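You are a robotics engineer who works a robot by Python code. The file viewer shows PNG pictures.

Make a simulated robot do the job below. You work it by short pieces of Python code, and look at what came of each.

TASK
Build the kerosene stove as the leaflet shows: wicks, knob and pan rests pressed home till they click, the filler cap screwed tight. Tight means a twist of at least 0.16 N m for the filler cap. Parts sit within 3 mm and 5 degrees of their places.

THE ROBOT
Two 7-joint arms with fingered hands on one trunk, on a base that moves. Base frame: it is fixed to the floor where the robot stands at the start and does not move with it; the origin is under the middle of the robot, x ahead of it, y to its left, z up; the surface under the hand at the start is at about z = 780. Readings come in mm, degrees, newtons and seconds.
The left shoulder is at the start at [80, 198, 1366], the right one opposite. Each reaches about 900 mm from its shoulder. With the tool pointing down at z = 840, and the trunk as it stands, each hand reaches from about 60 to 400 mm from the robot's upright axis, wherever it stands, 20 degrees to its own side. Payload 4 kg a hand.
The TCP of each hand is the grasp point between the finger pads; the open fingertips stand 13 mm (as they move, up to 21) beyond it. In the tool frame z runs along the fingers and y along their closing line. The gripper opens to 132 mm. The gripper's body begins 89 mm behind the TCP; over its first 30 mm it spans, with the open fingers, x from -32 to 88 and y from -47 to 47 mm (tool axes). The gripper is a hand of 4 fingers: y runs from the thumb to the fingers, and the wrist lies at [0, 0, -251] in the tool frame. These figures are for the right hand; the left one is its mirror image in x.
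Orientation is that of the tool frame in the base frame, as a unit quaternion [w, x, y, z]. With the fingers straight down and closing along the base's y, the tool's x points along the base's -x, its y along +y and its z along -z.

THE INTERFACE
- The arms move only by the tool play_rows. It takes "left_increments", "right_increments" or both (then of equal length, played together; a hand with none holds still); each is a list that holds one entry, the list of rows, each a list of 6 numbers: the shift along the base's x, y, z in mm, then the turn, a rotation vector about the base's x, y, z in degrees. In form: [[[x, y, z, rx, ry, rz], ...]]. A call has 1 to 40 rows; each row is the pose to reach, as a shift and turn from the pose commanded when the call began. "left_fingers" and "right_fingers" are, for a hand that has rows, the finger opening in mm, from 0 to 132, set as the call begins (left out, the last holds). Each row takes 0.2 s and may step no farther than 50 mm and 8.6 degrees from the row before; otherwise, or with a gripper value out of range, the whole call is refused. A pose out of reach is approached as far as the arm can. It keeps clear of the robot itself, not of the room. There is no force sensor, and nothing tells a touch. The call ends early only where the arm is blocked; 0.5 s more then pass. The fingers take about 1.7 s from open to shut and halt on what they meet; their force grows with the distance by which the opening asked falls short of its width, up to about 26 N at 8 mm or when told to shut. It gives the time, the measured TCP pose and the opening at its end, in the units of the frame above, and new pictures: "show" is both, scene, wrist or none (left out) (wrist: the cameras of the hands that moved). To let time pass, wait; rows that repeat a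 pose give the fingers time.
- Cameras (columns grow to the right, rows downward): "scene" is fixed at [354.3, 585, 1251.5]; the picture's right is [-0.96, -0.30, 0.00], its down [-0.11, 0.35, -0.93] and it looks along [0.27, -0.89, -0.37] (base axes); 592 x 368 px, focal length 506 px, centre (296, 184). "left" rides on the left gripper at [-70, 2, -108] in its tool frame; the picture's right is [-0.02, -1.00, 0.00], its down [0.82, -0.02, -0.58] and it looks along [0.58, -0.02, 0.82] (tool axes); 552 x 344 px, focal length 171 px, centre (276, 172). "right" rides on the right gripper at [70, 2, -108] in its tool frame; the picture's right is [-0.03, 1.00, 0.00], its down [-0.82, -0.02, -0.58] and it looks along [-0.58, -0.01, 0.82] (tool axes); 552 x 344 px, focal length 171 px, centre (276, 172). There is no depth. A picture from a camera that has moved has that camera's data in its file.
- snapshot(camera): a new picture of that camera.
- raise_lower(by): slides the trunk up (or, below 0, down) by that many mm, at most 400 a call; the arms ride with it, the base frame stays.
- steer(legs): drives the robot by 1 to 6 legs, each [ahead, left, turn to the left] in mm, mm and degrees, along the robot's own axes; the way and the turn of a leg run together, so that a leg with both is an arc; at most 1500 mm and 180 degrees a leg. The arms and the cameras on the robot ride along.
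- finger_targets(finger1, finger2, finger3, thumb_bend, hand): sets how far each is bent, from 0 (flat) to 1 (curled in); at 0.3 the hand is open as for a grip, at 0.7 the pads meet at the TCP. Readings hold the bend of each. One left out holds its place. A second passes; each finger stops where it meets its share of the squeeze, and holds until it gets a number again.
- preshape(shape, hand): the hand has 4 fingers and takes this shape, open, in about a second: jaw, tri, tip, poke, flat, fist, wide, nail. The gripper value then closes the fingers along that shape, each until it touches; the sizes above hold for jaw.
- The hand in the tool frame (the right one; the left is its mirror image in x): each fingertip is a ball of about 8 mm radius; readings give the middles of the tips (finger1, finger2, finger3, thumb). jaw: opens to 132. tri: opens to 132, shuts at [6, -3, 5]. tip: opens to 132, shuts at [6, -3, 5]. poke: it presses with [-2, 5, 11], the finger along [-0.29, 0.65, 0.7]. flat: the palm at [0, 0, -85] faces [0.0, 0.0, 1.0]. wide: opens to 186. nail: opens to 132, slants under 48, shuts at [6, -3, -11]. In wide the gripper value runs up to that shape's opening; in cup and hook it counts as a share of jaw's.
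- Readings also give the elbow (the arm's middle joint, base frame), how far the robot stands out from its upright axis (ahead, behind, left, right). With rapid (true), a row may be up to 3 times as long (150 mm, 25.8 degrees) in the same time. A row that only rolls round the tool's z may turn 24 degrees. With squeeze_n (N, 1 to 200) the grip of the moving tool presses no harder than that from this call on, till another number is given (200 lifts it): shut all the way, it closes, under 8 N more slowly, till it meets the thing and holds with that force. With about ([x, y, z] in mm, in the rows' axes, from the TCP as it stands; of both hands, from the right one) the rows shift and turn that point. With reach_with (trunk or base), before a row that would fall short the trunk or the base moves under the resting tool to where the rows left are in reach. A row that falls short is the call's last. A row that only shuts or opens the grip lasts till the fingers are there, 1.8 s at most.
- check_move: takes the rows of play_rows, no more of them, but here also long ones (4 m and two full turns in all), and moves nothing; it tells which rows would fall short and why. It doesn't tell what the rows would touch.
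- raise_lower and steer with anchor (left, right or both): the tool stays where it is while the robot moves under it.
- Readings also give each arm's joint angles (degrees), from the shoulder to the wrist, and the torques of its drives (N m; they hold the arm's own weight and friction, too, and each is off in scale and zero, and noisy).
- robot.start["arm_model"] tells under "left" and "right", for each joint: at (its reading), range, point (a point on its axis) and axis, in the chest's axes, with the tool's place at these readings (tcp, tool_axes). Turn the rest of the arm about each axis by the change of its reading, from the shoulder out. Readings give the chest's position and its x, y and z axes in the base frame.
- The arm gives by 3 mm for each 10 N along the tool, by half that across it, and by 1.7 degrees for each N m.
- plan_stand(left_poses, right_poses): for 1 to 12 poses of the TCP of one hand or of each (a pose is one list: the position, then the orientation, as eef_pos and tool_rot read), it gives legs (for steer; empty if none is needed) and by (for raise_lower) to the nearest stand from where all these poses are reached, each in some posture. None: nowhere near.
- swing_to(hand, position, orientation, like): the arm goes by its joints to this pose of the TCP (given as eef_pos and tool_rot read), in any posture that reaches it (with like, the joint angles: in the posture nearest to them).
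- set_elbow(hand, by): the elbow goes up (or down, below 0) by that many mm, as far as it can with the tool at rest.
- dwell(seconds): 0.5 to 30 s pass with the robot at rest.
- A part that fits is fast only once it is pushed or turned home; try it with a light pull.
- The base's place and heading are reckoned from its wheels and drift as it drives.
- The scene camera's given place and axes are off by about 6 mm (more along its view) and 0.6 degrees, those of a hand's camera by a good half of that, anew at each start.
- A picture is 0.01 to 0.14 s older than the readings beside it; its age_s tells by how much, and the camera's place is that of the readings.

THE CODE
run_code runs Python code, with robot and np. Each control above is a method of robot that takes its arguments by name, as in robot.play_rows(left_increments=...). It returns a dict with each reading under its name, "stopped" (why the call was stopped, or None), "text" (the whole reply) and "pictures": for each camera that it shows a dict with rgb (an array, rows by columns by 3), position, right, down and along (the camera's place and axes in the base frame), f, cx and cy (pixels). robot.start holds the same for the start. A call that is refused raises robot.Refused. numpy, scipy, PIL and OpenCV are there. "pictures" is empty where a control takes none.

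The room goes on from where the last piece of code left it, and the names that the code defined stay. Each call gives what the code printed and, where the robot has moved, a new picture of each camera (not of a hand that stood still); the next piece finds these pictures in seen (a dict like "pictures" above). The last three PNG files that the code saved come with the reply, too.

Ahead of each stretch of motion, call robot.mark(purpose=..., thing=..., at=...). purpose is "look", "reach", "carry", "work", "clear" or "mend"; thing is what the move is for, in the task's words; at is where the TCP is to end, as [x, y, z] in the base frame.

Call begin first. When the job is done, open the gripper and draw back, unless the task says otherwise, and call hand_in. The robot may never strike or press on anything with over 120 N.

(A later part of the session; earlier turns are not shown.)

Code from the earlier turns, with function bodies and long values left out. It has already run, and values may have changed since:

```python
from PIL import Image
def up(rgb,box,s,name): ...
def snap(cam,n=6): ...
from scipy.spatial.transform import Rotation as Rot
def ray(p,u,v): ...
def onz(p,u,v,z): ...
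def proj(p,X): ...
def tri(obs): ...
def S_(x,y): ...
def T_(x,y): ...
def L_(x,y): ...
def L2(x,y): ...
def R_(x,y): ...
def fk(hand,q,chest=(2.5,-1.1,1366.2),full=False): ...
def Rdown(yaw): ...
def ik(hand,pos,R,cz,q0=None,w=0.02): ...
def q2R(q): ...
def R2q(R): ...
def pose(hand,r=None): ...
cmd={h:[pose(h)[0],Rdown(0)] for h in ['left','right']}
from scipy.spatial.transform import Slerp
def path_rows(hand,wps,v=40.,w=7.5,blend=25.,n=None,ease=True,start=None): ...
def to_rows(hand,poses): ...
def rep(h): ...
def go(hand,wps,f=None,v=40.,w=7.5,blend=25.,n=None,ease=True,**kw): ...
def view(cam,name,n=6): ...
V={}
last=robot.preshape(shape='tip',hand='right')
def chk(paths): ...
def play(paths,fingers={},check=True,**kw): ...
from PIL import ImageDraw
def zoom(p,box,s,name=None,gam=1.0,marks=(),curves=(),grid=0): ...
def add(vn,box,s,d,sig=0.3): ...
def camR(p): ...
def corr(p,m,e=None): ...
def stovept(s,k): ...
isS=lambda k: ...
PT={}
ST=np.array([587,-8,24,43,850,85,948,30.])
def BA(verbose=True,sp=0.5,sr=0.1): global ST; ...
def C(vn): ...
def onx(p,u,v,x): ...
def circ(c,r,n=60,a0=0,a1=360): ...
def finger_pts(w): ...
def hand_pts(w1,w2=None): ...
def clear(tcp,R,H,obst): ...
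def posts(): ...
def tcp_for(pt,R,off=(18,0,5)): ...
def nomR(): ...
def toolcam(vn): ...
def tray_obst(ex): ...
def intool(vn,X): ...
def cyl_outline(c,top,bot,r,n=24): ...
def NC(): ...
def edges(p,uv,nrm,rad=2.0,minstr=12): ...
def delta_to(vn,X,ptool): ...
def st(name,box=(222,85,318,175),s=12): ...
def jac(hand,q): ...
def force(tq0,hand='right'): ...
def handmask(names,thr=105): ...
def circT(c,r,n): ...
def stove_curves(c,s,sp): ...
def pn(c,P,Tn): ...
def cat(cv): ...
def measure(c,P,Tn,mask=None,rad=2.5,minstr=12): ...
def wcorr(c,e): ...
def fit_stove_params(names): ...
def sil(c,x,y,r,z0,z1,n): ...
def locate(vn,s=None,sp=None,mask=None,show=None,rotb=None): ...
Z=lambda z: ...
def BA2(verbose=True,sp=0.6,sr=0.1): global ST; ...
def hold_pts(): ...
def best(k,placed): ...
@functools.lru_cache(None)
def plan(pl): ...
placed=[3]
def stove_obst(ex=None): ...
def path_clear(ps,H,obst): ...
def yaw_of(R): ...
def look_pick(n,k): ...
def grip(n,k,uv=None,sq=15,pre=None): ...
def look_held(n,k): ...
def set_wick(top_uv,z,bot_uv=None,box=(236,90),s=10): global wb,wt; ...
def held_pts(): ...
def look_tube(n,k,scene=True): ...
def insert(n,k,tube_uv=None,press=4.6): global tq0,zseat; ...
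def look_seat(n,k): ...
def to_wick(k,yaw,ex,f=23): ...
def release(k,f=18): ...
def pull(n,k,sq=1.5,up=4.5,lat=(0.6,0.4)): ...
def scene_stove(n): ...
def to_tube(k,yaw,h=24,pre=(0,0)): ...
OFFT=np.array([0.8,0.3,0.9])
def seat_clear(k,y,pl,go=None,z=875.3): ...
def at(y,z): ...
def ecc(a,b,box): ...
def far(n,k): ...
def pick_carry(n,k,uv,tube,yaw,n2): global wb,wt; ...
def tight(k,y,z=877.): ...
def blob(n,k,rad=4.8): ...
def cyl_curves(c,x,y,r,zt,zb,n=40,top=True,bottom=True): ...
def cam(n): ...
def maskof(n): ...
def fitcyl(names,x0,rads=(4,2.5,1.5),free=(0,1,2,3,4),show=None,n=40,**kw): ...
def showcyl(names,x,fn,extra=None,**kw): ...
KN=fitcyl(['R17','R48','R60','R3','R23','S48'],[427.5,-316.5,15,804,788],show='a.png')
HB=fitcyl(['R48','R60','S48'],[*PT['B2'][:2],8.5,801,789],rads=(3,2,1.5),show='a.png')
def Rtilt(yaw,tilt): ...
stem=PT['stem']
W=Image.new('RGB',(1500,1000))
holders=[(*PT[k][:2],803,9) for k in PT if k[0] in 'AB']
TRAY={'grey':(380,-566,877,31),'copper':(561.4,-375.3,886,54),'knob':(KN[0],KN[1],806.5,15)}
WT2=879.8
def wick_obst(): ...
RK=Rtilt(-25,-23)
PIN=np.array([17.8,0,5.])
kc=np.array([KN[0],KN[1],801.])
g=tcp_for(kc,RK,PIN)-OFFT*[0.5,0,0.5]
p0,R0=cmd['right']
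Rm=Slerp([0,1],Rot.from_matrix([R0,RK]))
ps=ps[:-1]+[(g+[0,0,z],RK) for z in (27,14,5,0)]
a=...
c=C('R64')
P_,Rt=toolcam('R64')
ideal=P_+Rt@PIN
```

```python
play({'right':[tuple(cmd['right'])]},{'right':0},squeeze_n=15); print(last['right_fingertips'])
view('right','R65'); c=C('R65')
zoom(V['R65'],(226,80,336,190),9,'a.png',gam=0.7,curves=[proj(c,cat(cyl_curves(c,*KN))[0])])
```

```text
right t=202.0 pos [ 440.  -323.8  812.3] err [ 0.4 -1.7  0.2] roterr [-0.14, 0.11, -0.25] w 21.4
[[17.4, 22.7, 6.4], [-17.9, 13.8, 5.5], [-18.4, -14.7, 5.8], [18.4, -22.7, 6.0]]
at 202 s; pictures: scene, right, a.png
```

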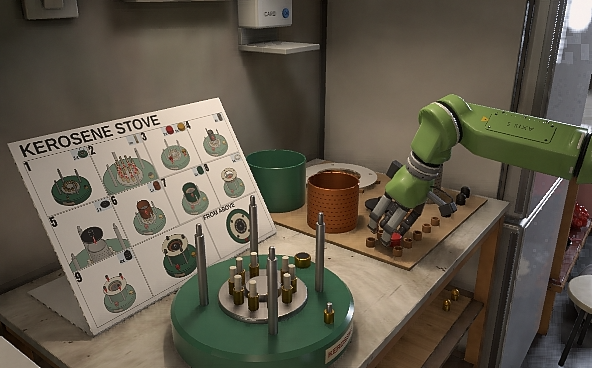

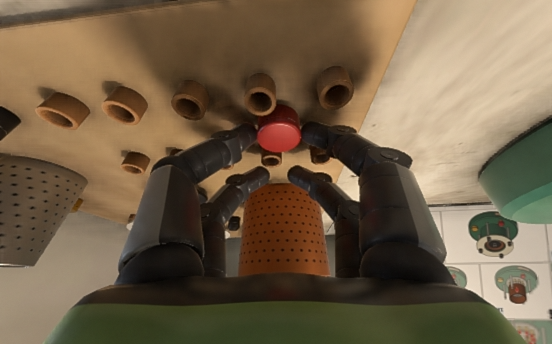

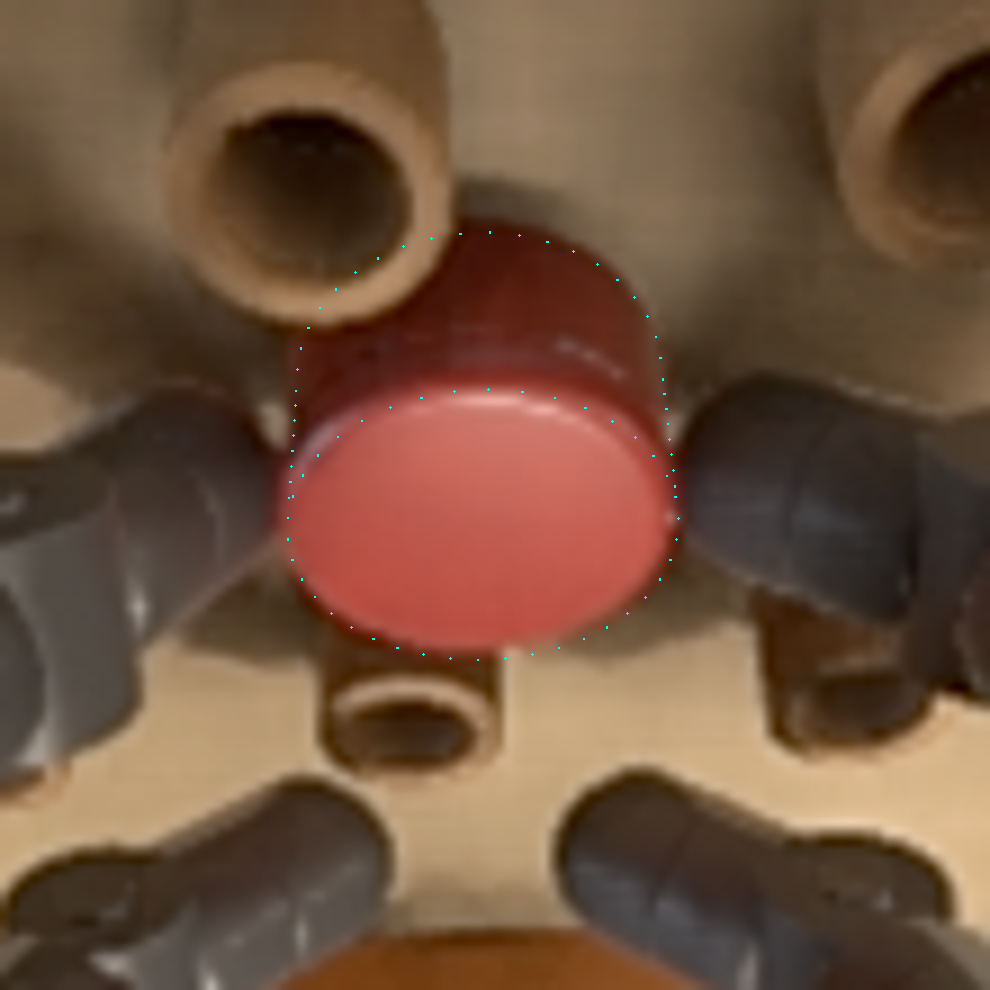

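```python
KNB=788.4
kb=intool('R65',[KN[0],KN[1]-0.3,KNB]); print(kb)
RS=Rtilt(-15.5,-23); p0=cmd['right'][0].copy()
hov=stem+[0,0,12]-RS@kb-np.array([0.5,0.5,0.3])
first=[(p0,RK)]*3+[(p0+[0,0,z],RK) for z in (3,11,25)]
ps=first+path_rows('right',[(p0+[0,10,60],RK),([445,-150,915],RK),([450,0,925],RS),(hov+[-3,1,18],RS),(hov,RS)],v=38,blend=22,start=first[-1])
a=path_clear(ps,hand_pts(28,0),posts()+wick_obst()); print(a,hov); assert a>8
robot.mark(purpose='carry',thing='knob',at=(hov-[0,0,24]).tolist())
play({'right':ps}); print(last['right_fingertips'])
view('right','R66'); view('scene','S66'); p,Rt,c=locate('R66'); k=p+Rt@kb; print(k,stem)
def kcur(c,k,r=14.8,h=17.8): return proj(c,cat(cyl_curves(c,k[0],k[1],r,k[2]+h,k[2]))[0])
zoom(V['R66'],(226,60,336,170),9,'a.png',gam=0.7,curves=[kcur(c,k),(proj(c,circ(stem-[0,0,12],7,40)),(255,255,0)),(proj(c,circ([stem[0],stem[1],830],7,40)),(255,255,0))])
cs=C('S66'); zoom(V['S66'],(300,260,365,330),14,'b.png',gam=0.7,curves=[kcur(cs,k),(proj(cs,circ(stem,3,20)),(255,255,0))])
```

```text
[22.1  0.7 15.9]
21.8 [488.9  11.6 893.4]
right t=206.5 pos [487.3  10.8 892.4] err [-1.6 -0.8 -1. ] roterr [0.24, -0.08, -0.16] w 14.6
[[18.0, 19.6, 5.5], [-18.4, 4.7, 3.8], [-18.0, -5.3, 4.0], [17.9, -17.7, 4.9]]
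R66 e [ 1.19  0.05  0.24 -0.02 -0.02  0.01] n 36 med 0.1 tool [487.8   11.22 893.81] tool-cmd [-1.06 -0.35  0.44]
[474.4  15.8 870.5] [475.9  16.5 858.4]
at 206 s; pictures: scene, right, a.png, b.png
```

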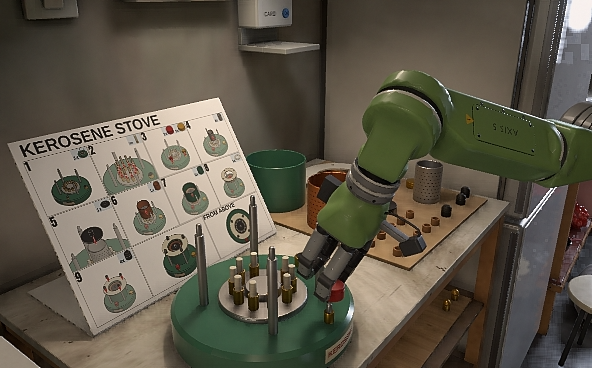

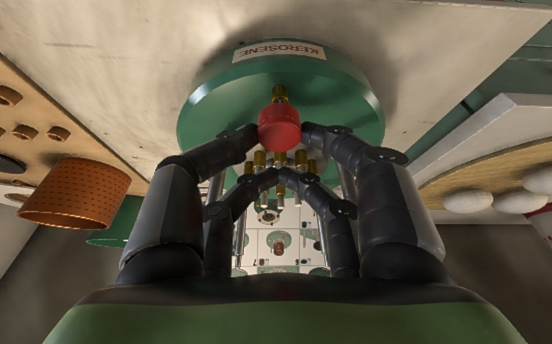

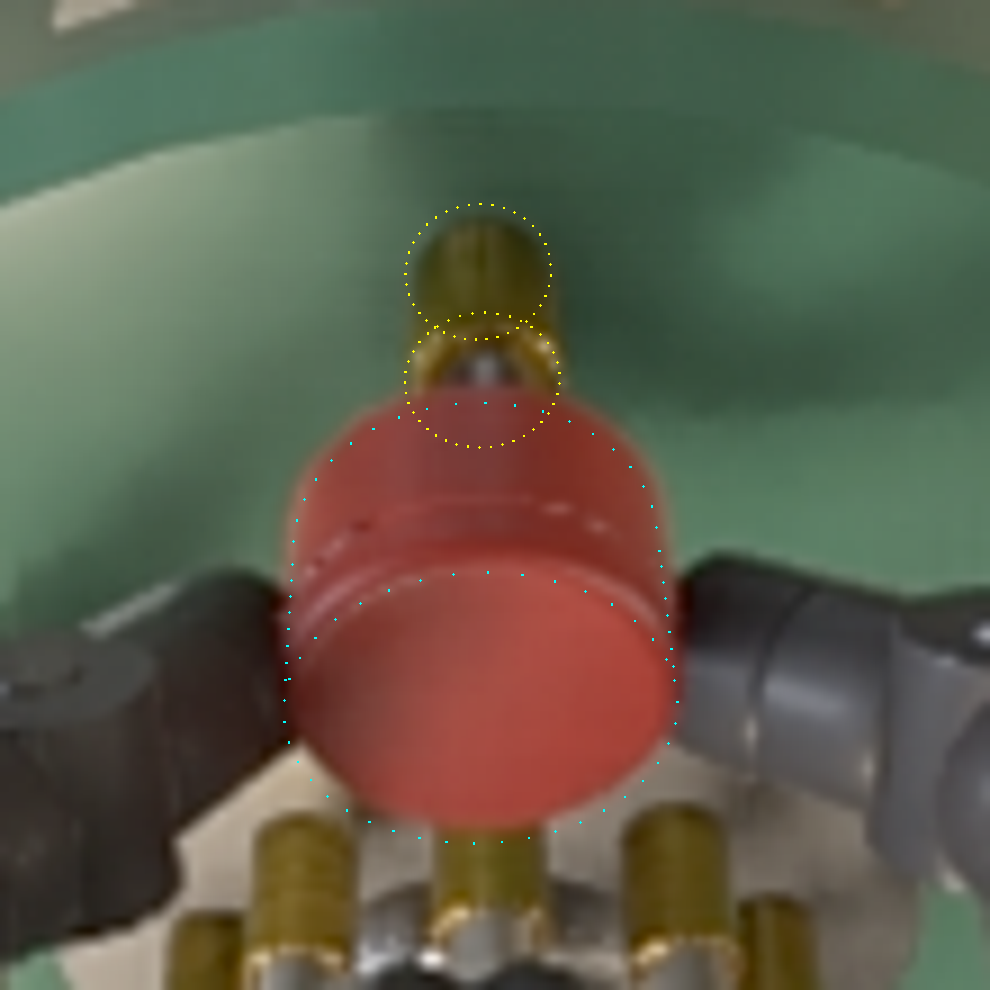

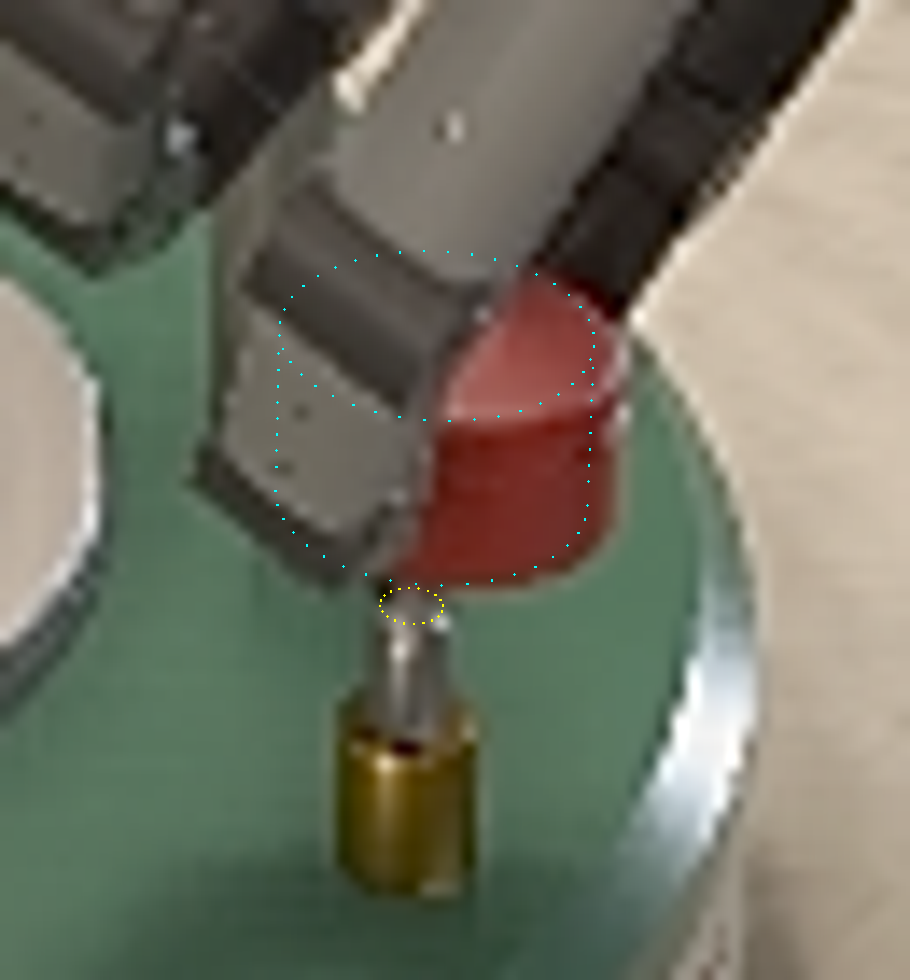

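```python
p0=cmd['right'][0].copy(); R=cmd['right'][1]; d=np.array([3.8,0.3,-9.5])
kb=kb+Rt.T@np.array([-2.4,0.4,-0.3]); tq0=np.array(last['right_joint torques'])
play({'right':[(p0+d*[0.5,0.5,0.2],R),(p0+d*[1,1,0.65],R),(p0+d,R)]})
def look_knob(n):
    view('right',n); view('scene','S'+n[1:]); p,Rt,c=locate(n); k=p+Rt@kb; print(k,stem,force(tq0),last['right_fingertips'])
    zoom(V[n],(226,60,336,170),9,'a.png',gam=0.7,curves=[kcur(c,k,15),(proj(c,circ(stem-[0,0,12],7,40)),(255,255,0)),(proj(c,circ([stem[0],stem[1],832],7,40)),(255,255,0))])
    cs=C('S'+n[1:]); zoom(V['S'+n[1:]],(300,265,365,335),14,'b.png',gam=0.7,curves=[kcur(cs,k,15),(kcur(cs,[stem[0],stem[1],k[2]],15),(255,255,0))])
look_knob('R67')
```

```text
right t=207.3 pos [494.4  12.2 883.1] err [ 1.7  0.3 -0.8] roterr [0.24, -0.08, -0.16] w 14.6
R67 e [ 1.95  0.19 -0.16 -0.04 -0.01  0.01] n 35 med 0.1 tool [493.7   12.01 884.62] tool-cmd [1.04 0.14 0.76]
[478.  17. 861.] [475.9  16.5 858.4] (array([ 1.1, -0. , -1.1]), -0.15079913247597632) [[18.0, 19.6, 5.5], [-18.4, 4.7, 3.8], [-18.0, -5.3, 4.0], [17.9, -17.7, 4.9]]
at 207 s; pictures: scene, right, a.png, b.png
```

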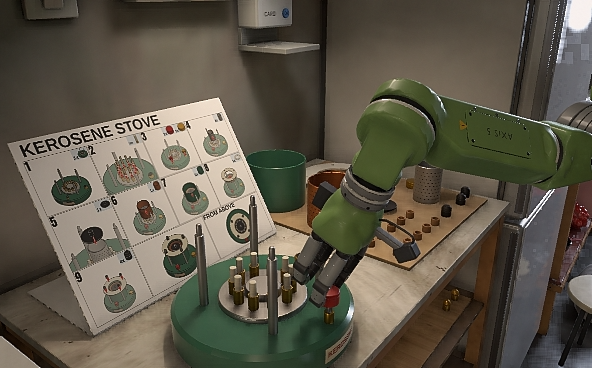

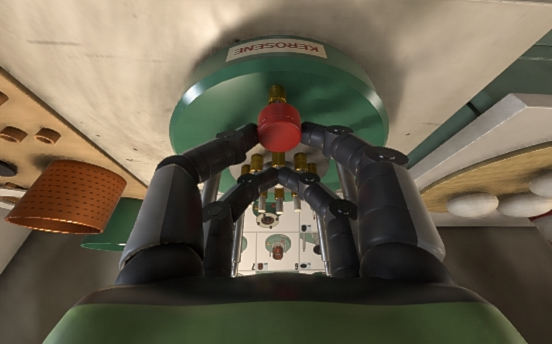

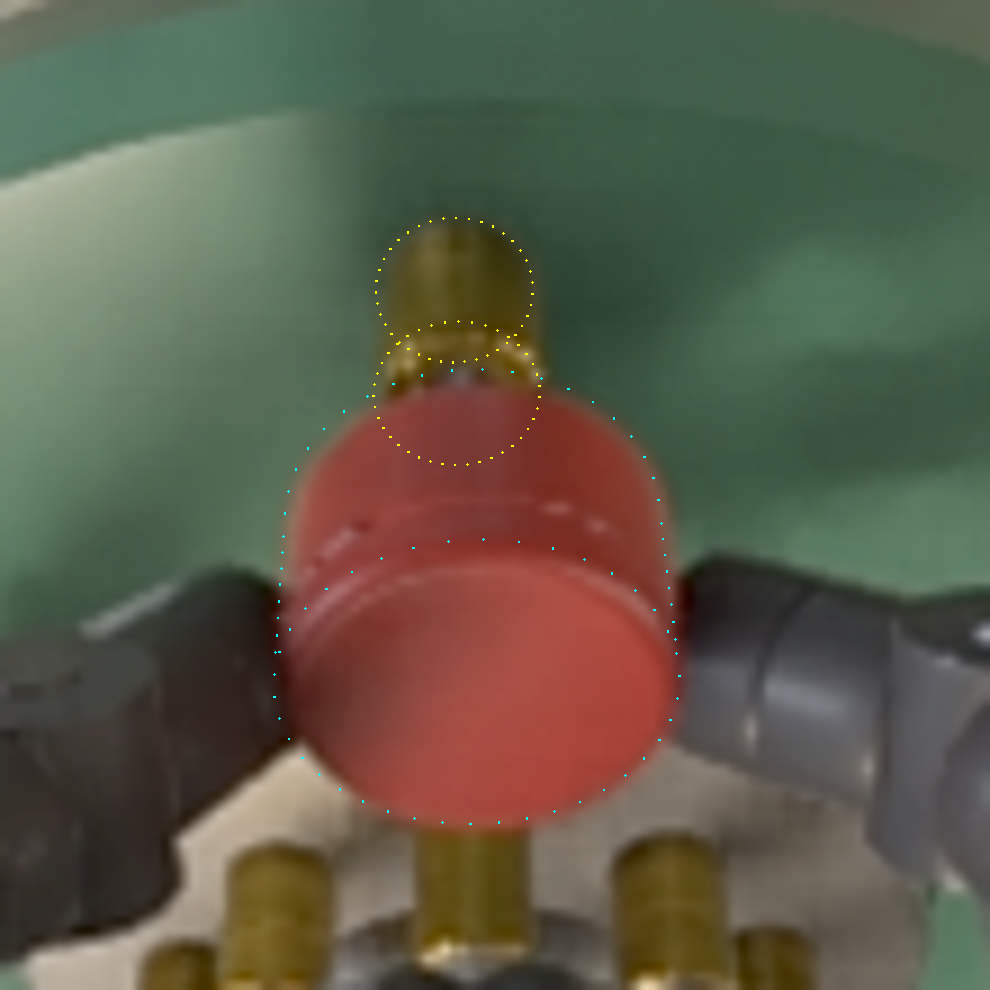

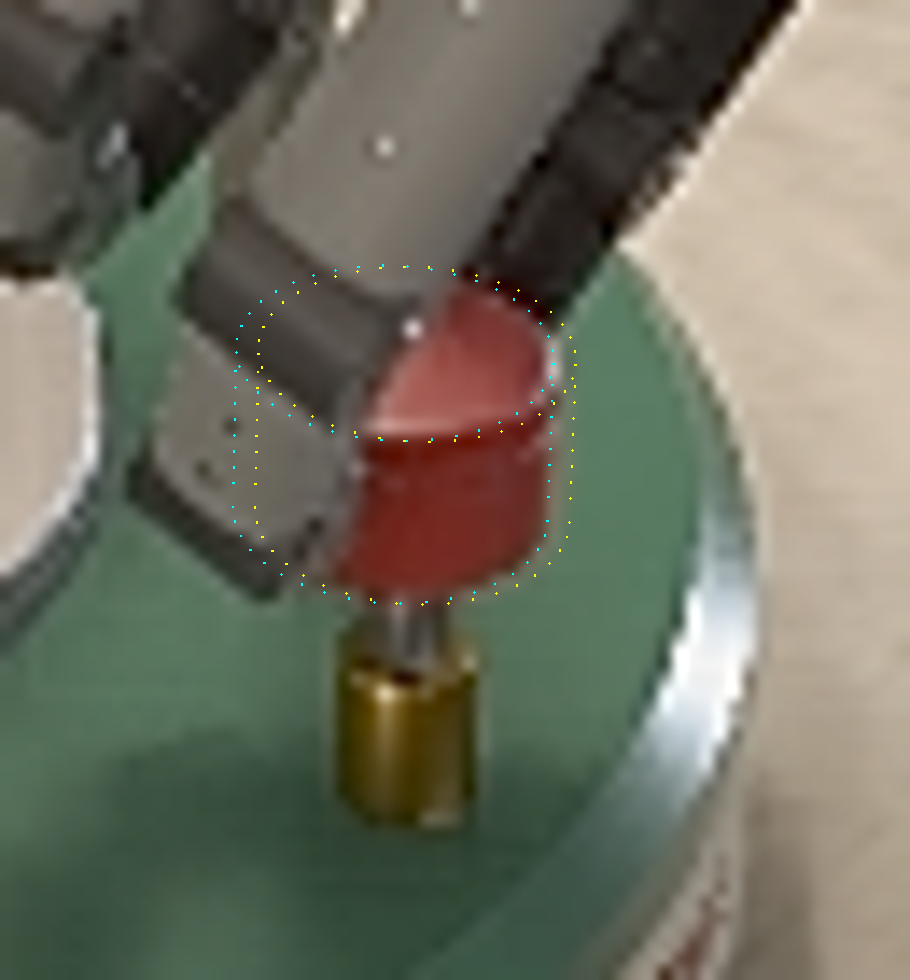

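```python
import inspect
print(cmd['right'][0], yaw_of(cmd['right'][1]))
```

```text
[492.7  11.9 883.9] -15.499999999999996
at 207 s; pictures: none, as the robot has not moved
```

```python
robot.mark(purpose='carry',thing='knob',at=[491.1,11.3,883.0])
r=go('right',[(np.array([491.1,11.3,883.0]),None)],n=2)
look_knob('R68')
```

```text
right t=208.0 pos [492.6  10.8 881.9] err [ 1.5 -0.5 -1.1] roterr [0.24, -0.08, -0.16] w 14.6
R68 e [ 0.54 -0.44  0.86 -0.23 -0.05 -0.01] n 34 med 0.15 tool [491.68  11.47 882.91] tool-cmd [ 0.58  0.17 -0.09]
[476.   16.4 859.2] [475.9  16.5 858.4] (array([ 0.7, -0.1, -0.7]), -0.01727629961524734) [[18.0, 19.6, 5.5], [-18.4, 4.7, 3.8], [-18.0, -5.3, 4.0], [17.9, -17.7, 4.9]]
at 208 s; pictures: scene, a.png, b.png
```

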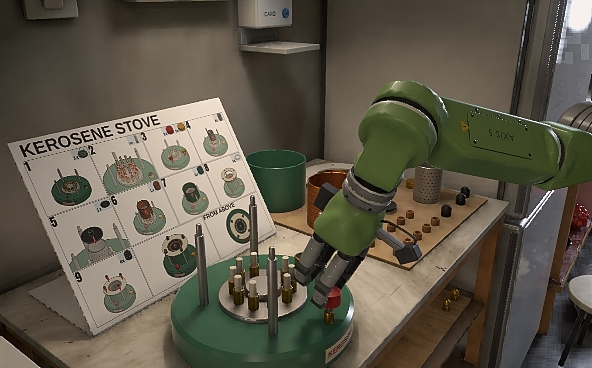

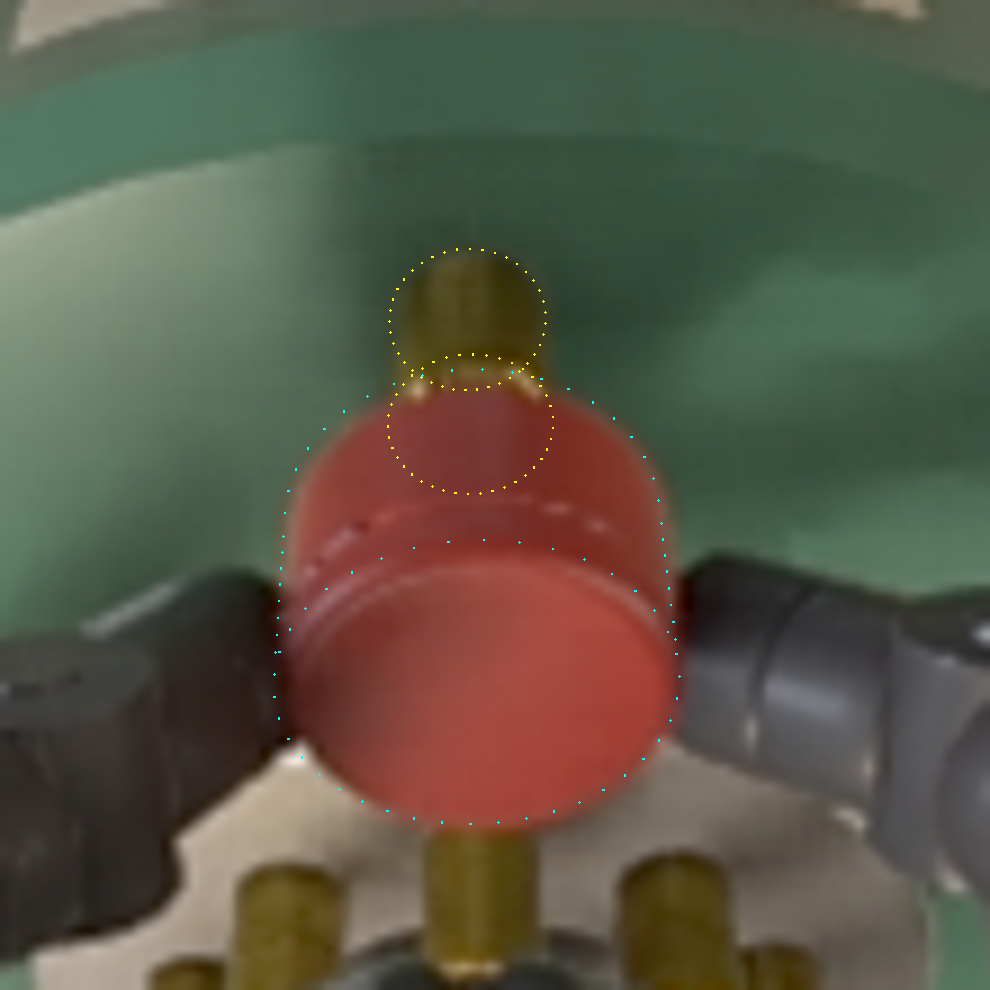

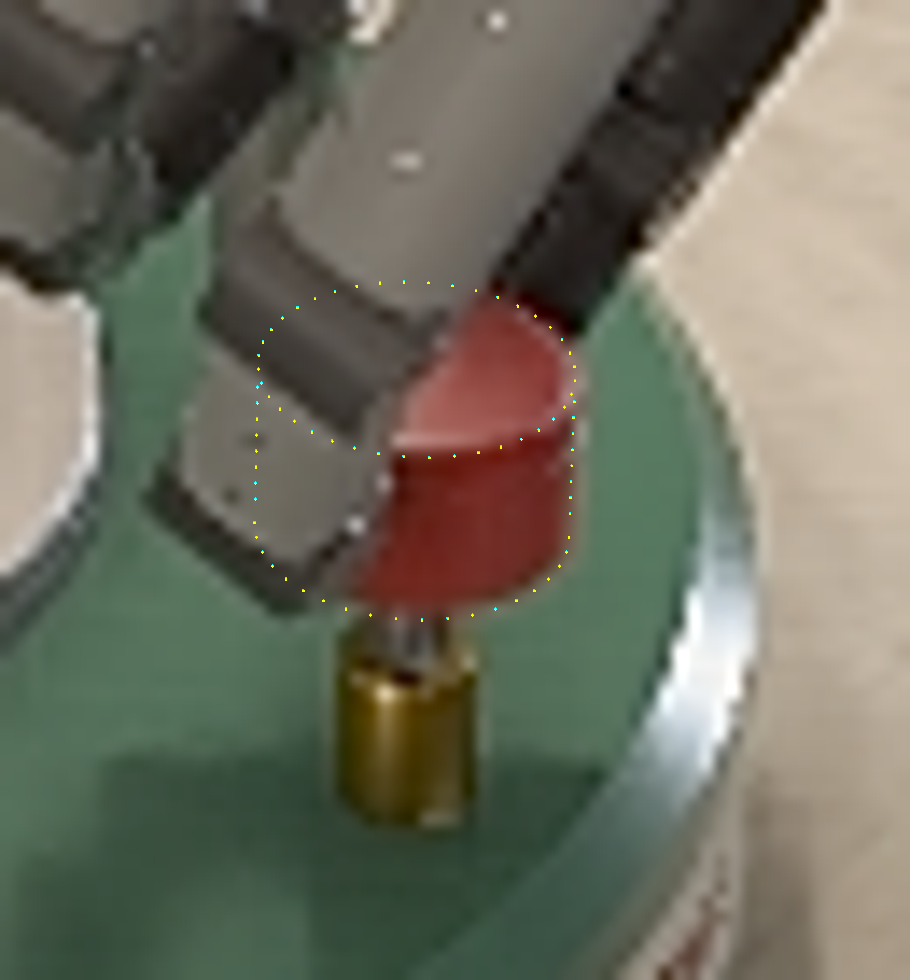

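```python
robot.mark(purpose='work',thing='knob',at=[491.1,11.3,863.5])
r=go('right',[(np.array([491.1,11.3,874.0]),None)],v=4)
look_knob('R69')
```

```text
right t=209.1 pos [491.4  11.2 873.8] err [ 0.3 -0.1 -0.2] roterr [0.36, -0.1, -0.14] w 15.7
R69 e [ 0.81 -1.8  -0.4   0.01 -0.01 -0.01] n 31 med 0.1 tool [491.1   11.43 875.05] tool-cmd [-0.    0.13  1.05]
[475.3  16.4 851.4] [475.9  16.5 858.4] (array([ 2.5,  0.3, -0.7]), 1.3877772532490773) [[17.6, 20.5, 4.6], [-18.4, 4.7, 3.8], [-17.2, -5.9, 3.7], [17.7, -19.5, 4.6]]
at 209 s; pictures: scene, right, a.png, b.png
```

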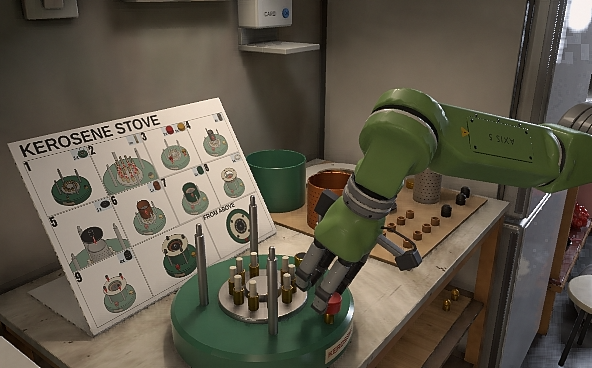

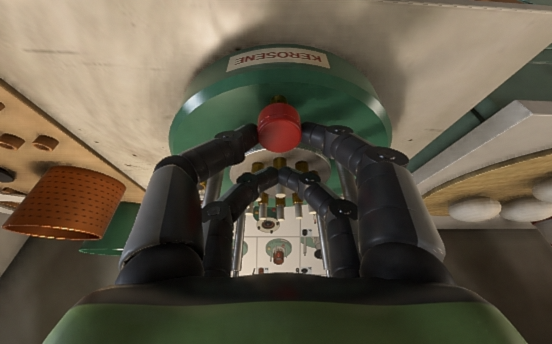

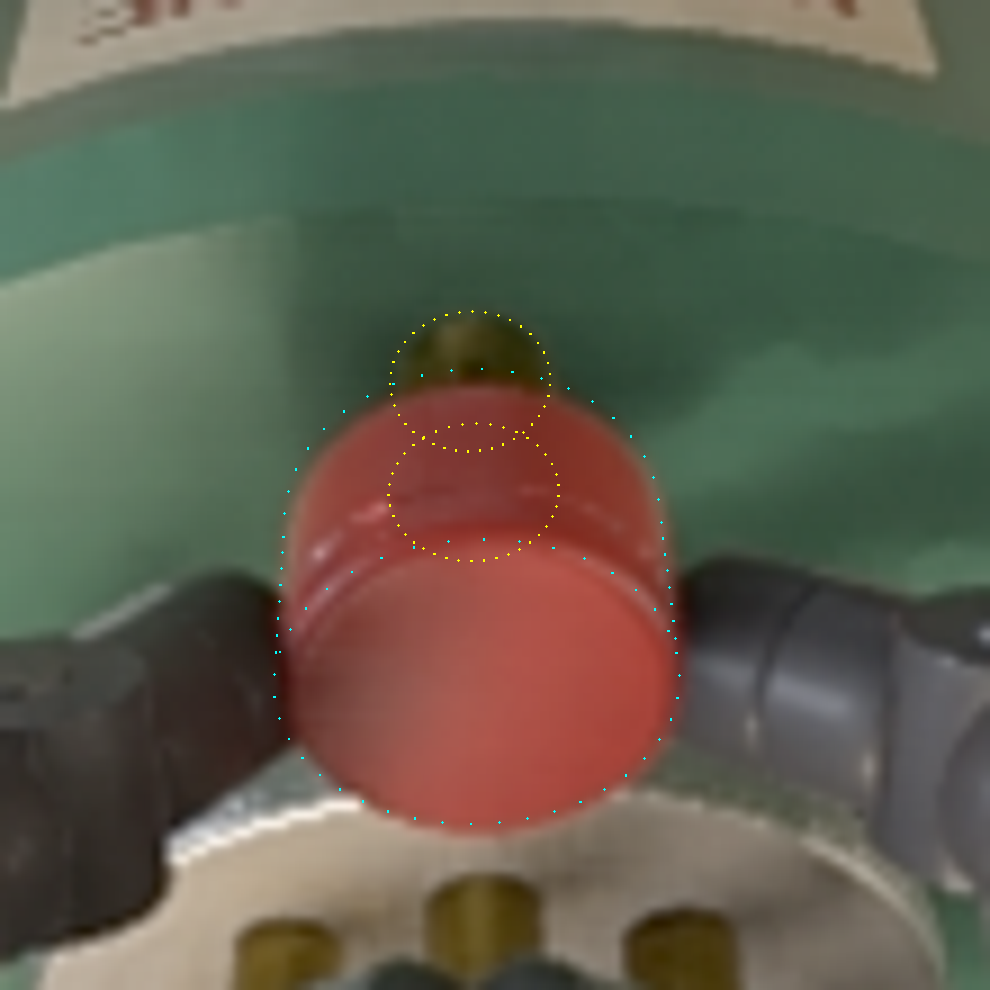

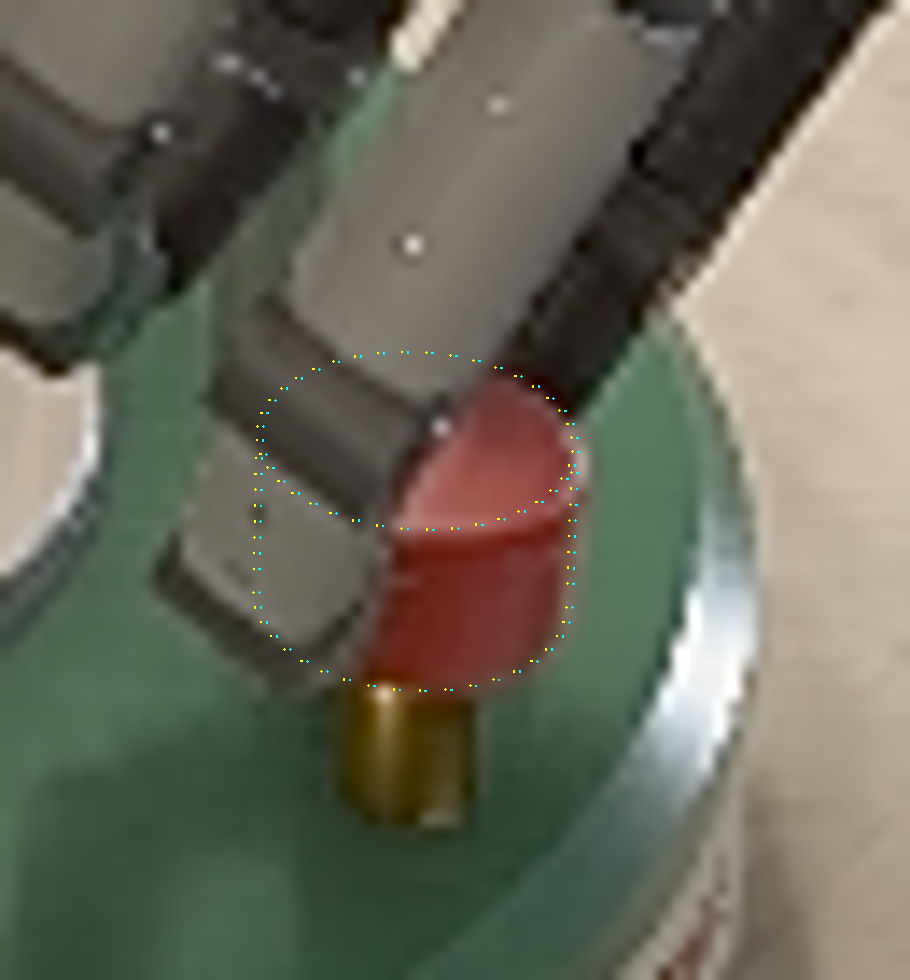

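```python
r=go('right',[(np.array([491.1,11.3,863.0]),None)],v=4)
look_knob('R70')
```

```text
right t=210.6 pos [493.   12.  868.1] err [1.9 0.7 5.1] roterr [0.38, -0.1, -0.25] w 16.0
R70 e [ 1.06 -0.29  1.4  -0.02 -0.02 -0.01] n 30 med 0.11 tool [493.07  11.47 867.66] tool-cmd [1.97 0.17 4.66]
[477.3  16.5 844. ] [475.9  16.5 858.4] (array([ 3.2, -0.2,  4.9]), 7.280941738493457) [[17.7, 19.5, 4.0], [-18.4, 4.7, 3.8], [-17.2, -5.9, 3.7], [18.5, -17.4, 3.8]]
at 211 s; pictures: scene, right, a.png, b.png
```

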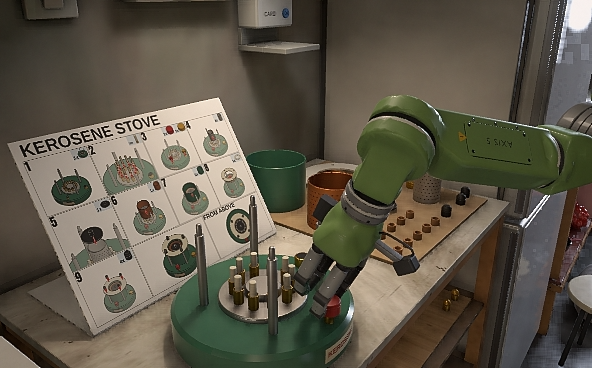

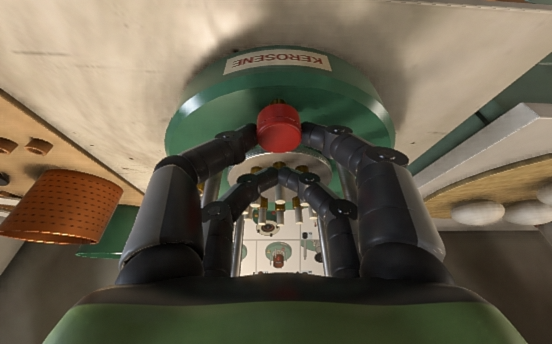

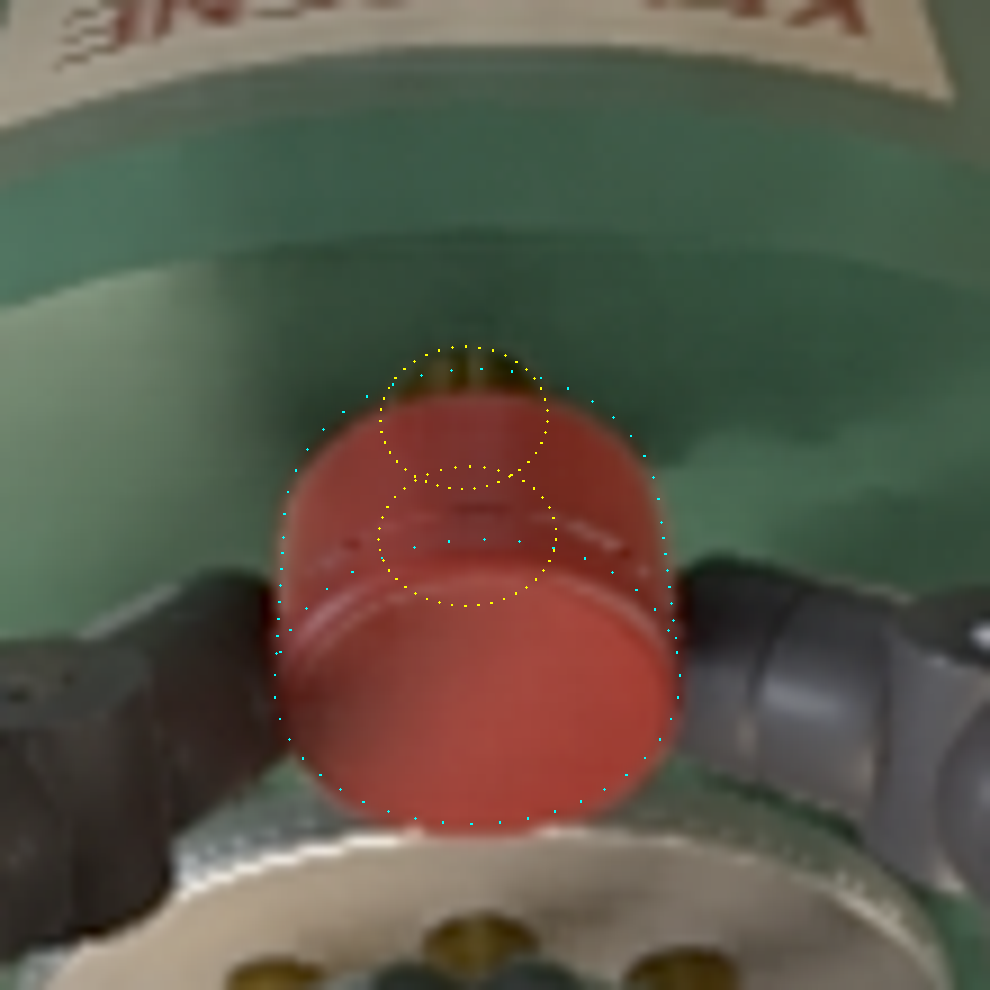

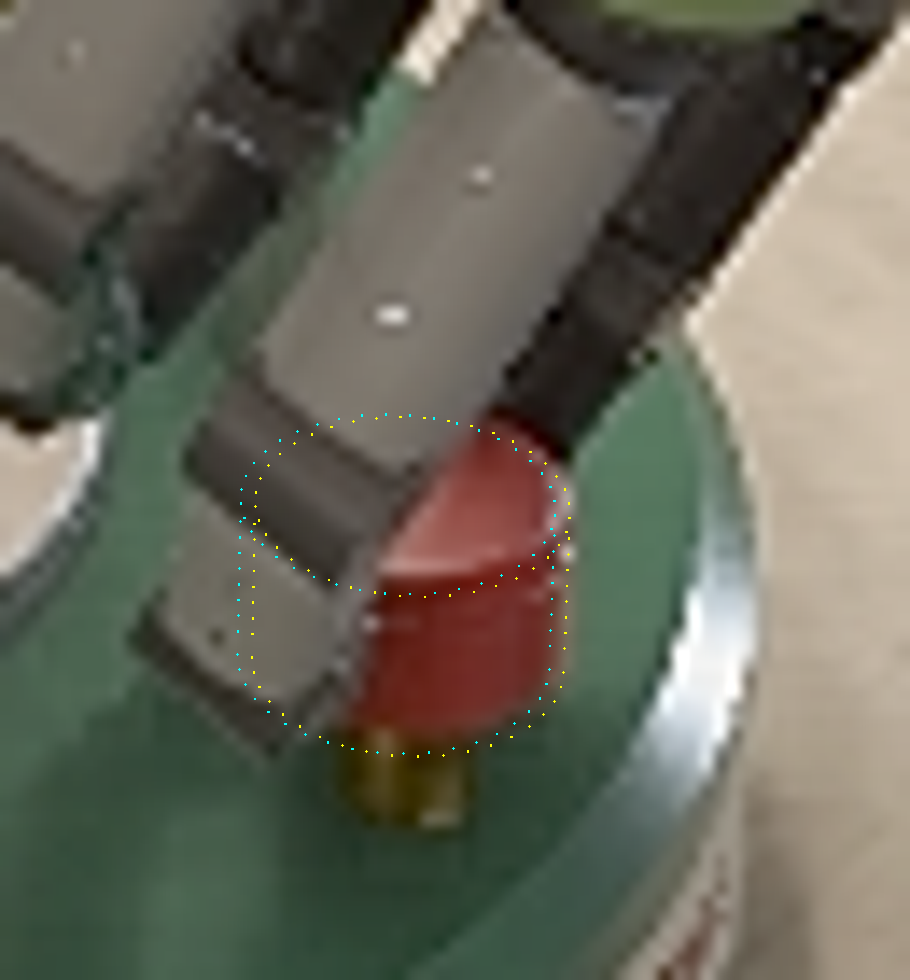

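```python
r=go('right',[(np.array([490.6,11.3,859.5]),None)],v=4)
print(force(tq0))
r=go('right',[(np.array([491.1,11.3,868.0]),None)],v=5,squeeze_n=1.7)
print(force(tq0), last['right_fingertips'])
r=go('right',[(np.array([491.1,11.3,873.5]),None)],v=3)
look_knob('R71')
```

```text
right t=211.1 pos [493.1  12.2 867.6] err [2.5 0.9 8.1] roterr [0.23, -0.22, -0.17] w 15.9
(array([ 5.3, -3.4,  9.6]), 11.97709692917421)
right t=212.4 pos [491.4  11.9 867.6] err [ 0.3  0.6 -0.4] roterr [0.24, 0.03, -0.05] w 15.7
(array([ 4.7, -0.4, -1.5]), 1.661482507502762) [[18.8, 20.9, 5.0], [-17.4, 5.7, 4.3], [-18.0, -7.0, 4.2], [17.4, -19.8, 5.5]]
right t=213.5 pos [492.1  12.2 873.5] err [1.  0.9 0. ] roterr [0.16, -0.07, -0.3] w 15.5
R71 e [ 0.52 -0.82 -0.1  -0.01 -0.01 -0.02] n 30 med 0.1 tool [491.67  12.09 873.38] tool-cmd [ 0.57  0.79 -0.12]
[475.9  17.1 849.8] [475.9  16.5 858.4] (array([ 2.8, -0.2, -4.3]), -2.462959509342323) [[17.9, 22.0, 3.8], [-17.4, 5.7, 4.3], [-18.0, -7.0, 4.2], [18.3, -19.5, 5.7]]
at 214 s; pictures: scene, right, a.png, b.png
```

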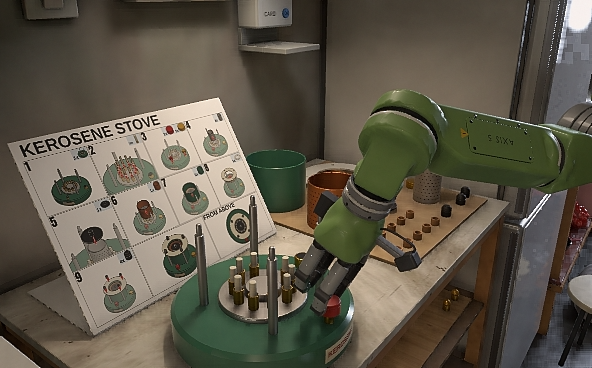

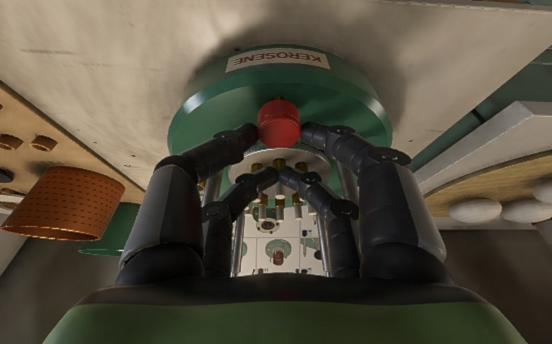

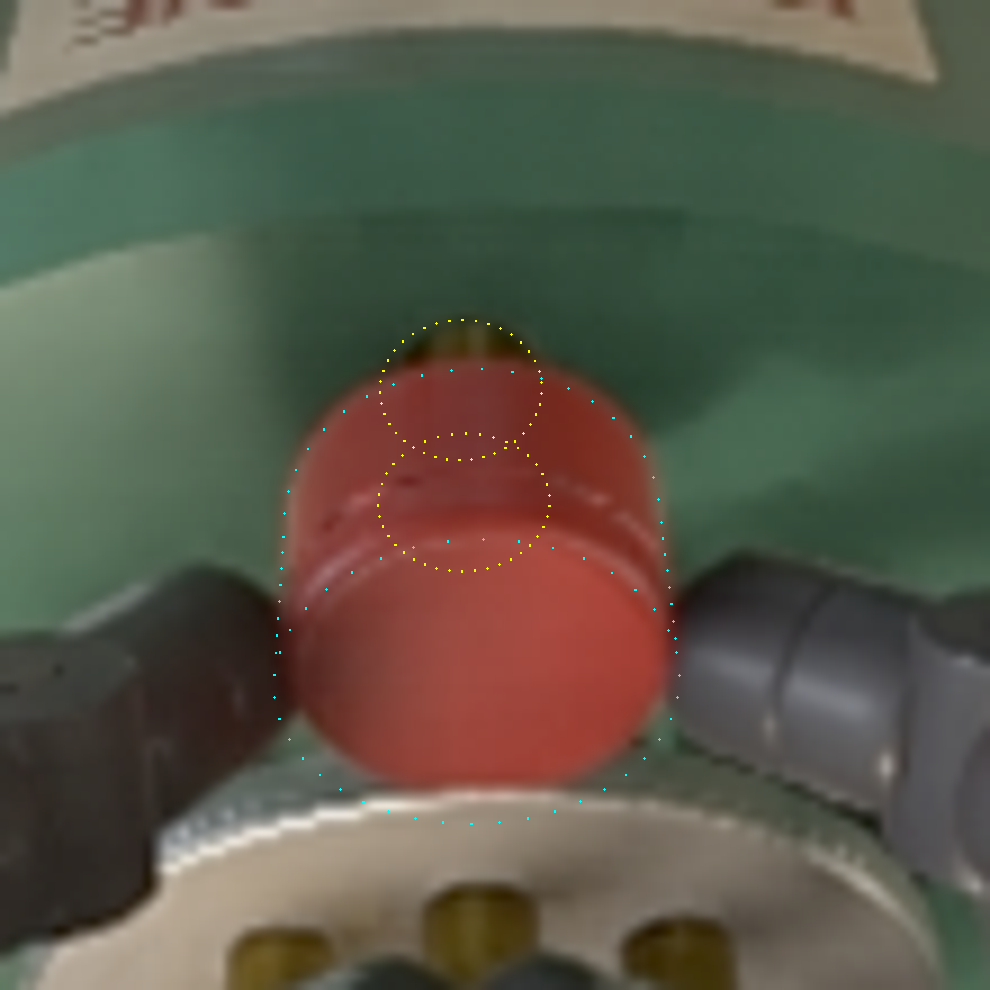

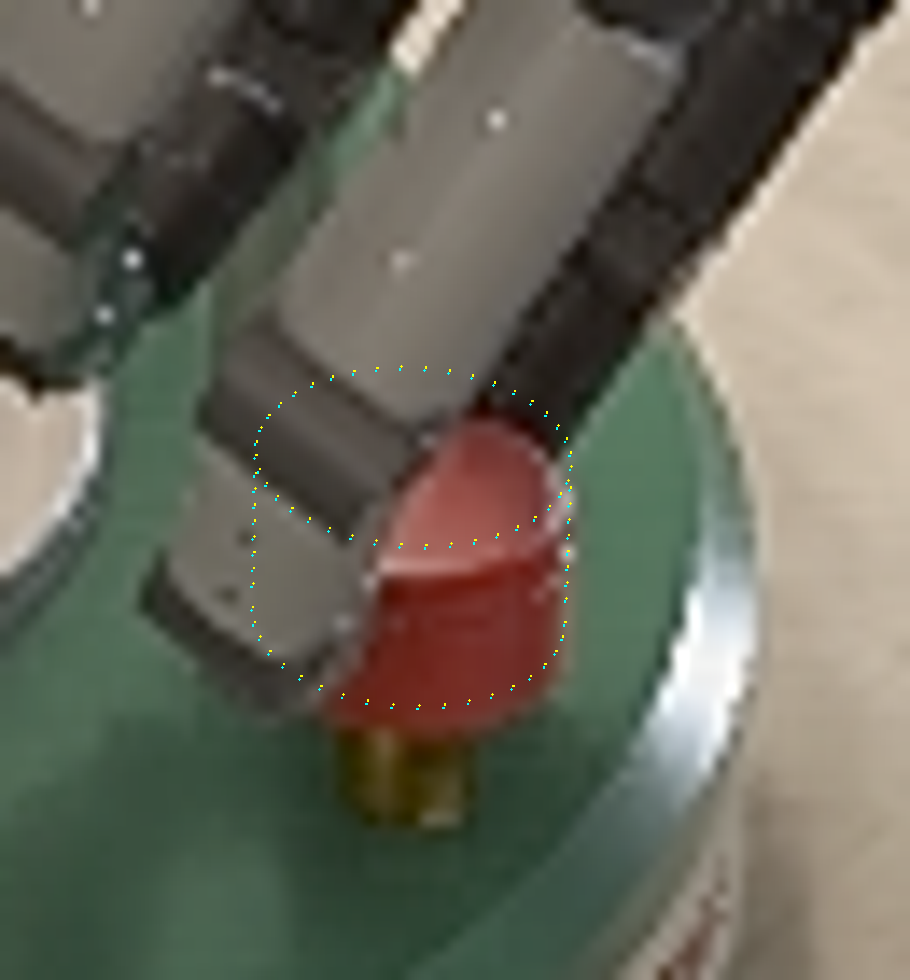

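```python
guess=np.array([426,-626,800.])
ims=[]
for n in V:
    if V[n]['cam']=='left': continue
    try: c=cam(n)
    except Exception as e: continue
    d=guess-c['position']
    if d@c['along']<=0: continue
    uv=proj(c,guess[None])[0]
    H,W=V[n]['rgb'].shape[:2]
    if 10<uv[0]<W-10 and 10<uv[1]<H-10 and n[0]=='R': print(n,uv,np.linalg.norm(d).round(),c['position'], (d@c['along']).round())
```

```text
R0 [188.3 160.5] 413.0 [ 238.9 -435.1 1114.2] 366.0
R1 [189.3 161.4] 412.0 [ 238.3 -436.  1113.4] 367.0
R2 [186.6 160.8] 416.0 [ 238.2 -430.  1114.8] 368.0
R3 [ 60.8 129.2] 378.0 [ 346.8 -331.7 1023.8] 233.0
R4 [110.8 244.2] 414.0 [ 376.8 -248.2  962.4] 285.0
R5 [ 97.  261.8] 404.0 [ 375.8 -248.   934.7] 263.0
R6 [125.1 227.7] 425.0 [ 375.9 -251.2  994.1] 310.0
R7 [ 39.5 242. ] 723.0 [ 519.1   50.6 1037.3] 412.0
R8 [ 28.  252.5] 715.0 [ 516.5   50.6 1013. ] 392.0
R9 [ 19.5 260.3] 709.0 [517.9  49.6 994. ] 378.0
R10 [ 12.9 264.3] 707.0 [518.   49.7 985.4] 370.0
R11 [ 10.6 266.4] 705.0 [517.6  48.9 983.3] 366.0
R13 [ 13.6 264.2] 706.0 [517.3  49.  985. ] 370.0
R14 [ 14.7 263.6] 708.0 [517.   49.9 988.4] 372.0
R16 [ 14.  263.1] 706.0 [517.9  48.3 987.1] 371.0
R40 [447.2 285.9] 722.0 [662.6  27.9 993.3] 462.0
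R41 [453.4 292.8] 717.0 [658.2  27.6 981.6] 447.0
R42 [448.9 288.8] 719.0 [660.3  27.9 985.7] 456.0
R43 [447.5 290.4] 718.0 [659.3  27.5 986.3] 456.0
R44 [445.7 288. ] 720.0 [659.7  27.1 991.2] 460.0
R60 [100.6 163.3] 233.0 [ 358.6 -449.9  937.5] 163.0
R60h [ 99.7 161.2] 234.0 [ 360.6 -449.9  938.9] 163.0
R61 [109.7 259.7] 670.0 [ 530.    -6.  1032.4] 451.0
R62 [ 91.3 280.2] 653.0 [530.4  -8.1 985.1] 408.0
R63 [ 94.5 276.7] 655.0 [530.8  -7.3 989.5] 415.0
R64 [ 75.6 206.2] 365.0 [ 347.4 -280.1  886.3] 235.0
R65 [ 75.5 206.4] 365.0 [ 347.3 -279.8  886.1] 235.0
at 214 s; pictures: none, as the robot has not moved
```

```python
def sheet(items,file,cols=3):
    w=max(i.width for i in items); h=max(i.height for i in items); rows=-(-len(items)//cols)
    S=Image.new('RGB',(w*cols,h*rows))
    for k,i in enumerate(items): S.paste(i,((k%cols)*w,(k//cols)*h))
    S.save(file)
def around(n,P,hw=30,s=8,gam=0.7,curves=(),marks=()):
    uv=proj(cam(n),np.array(P,float)[None])[0]; u,v=int(round(uv[0])),int(round(uv[1]))
    im=zoom(V[n],(u-hw,v-hw,u+hw,v+hw),s,None,gam,marks=marks,curves=curves)
    ImageDraw.Draw(im).text((4,4),'%s %d,%d'%(n,u-hw,v-hw),fill=(255,255,0)); return im
view('scene','S72')
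sheet([around(n,guess,marks=[proj(cam(n),guess[None])[0]]) for n in ['R2','R3','R4','R60','R64','S72']],'a.png')
```

```text
at 214 s; pictures: a.png
```

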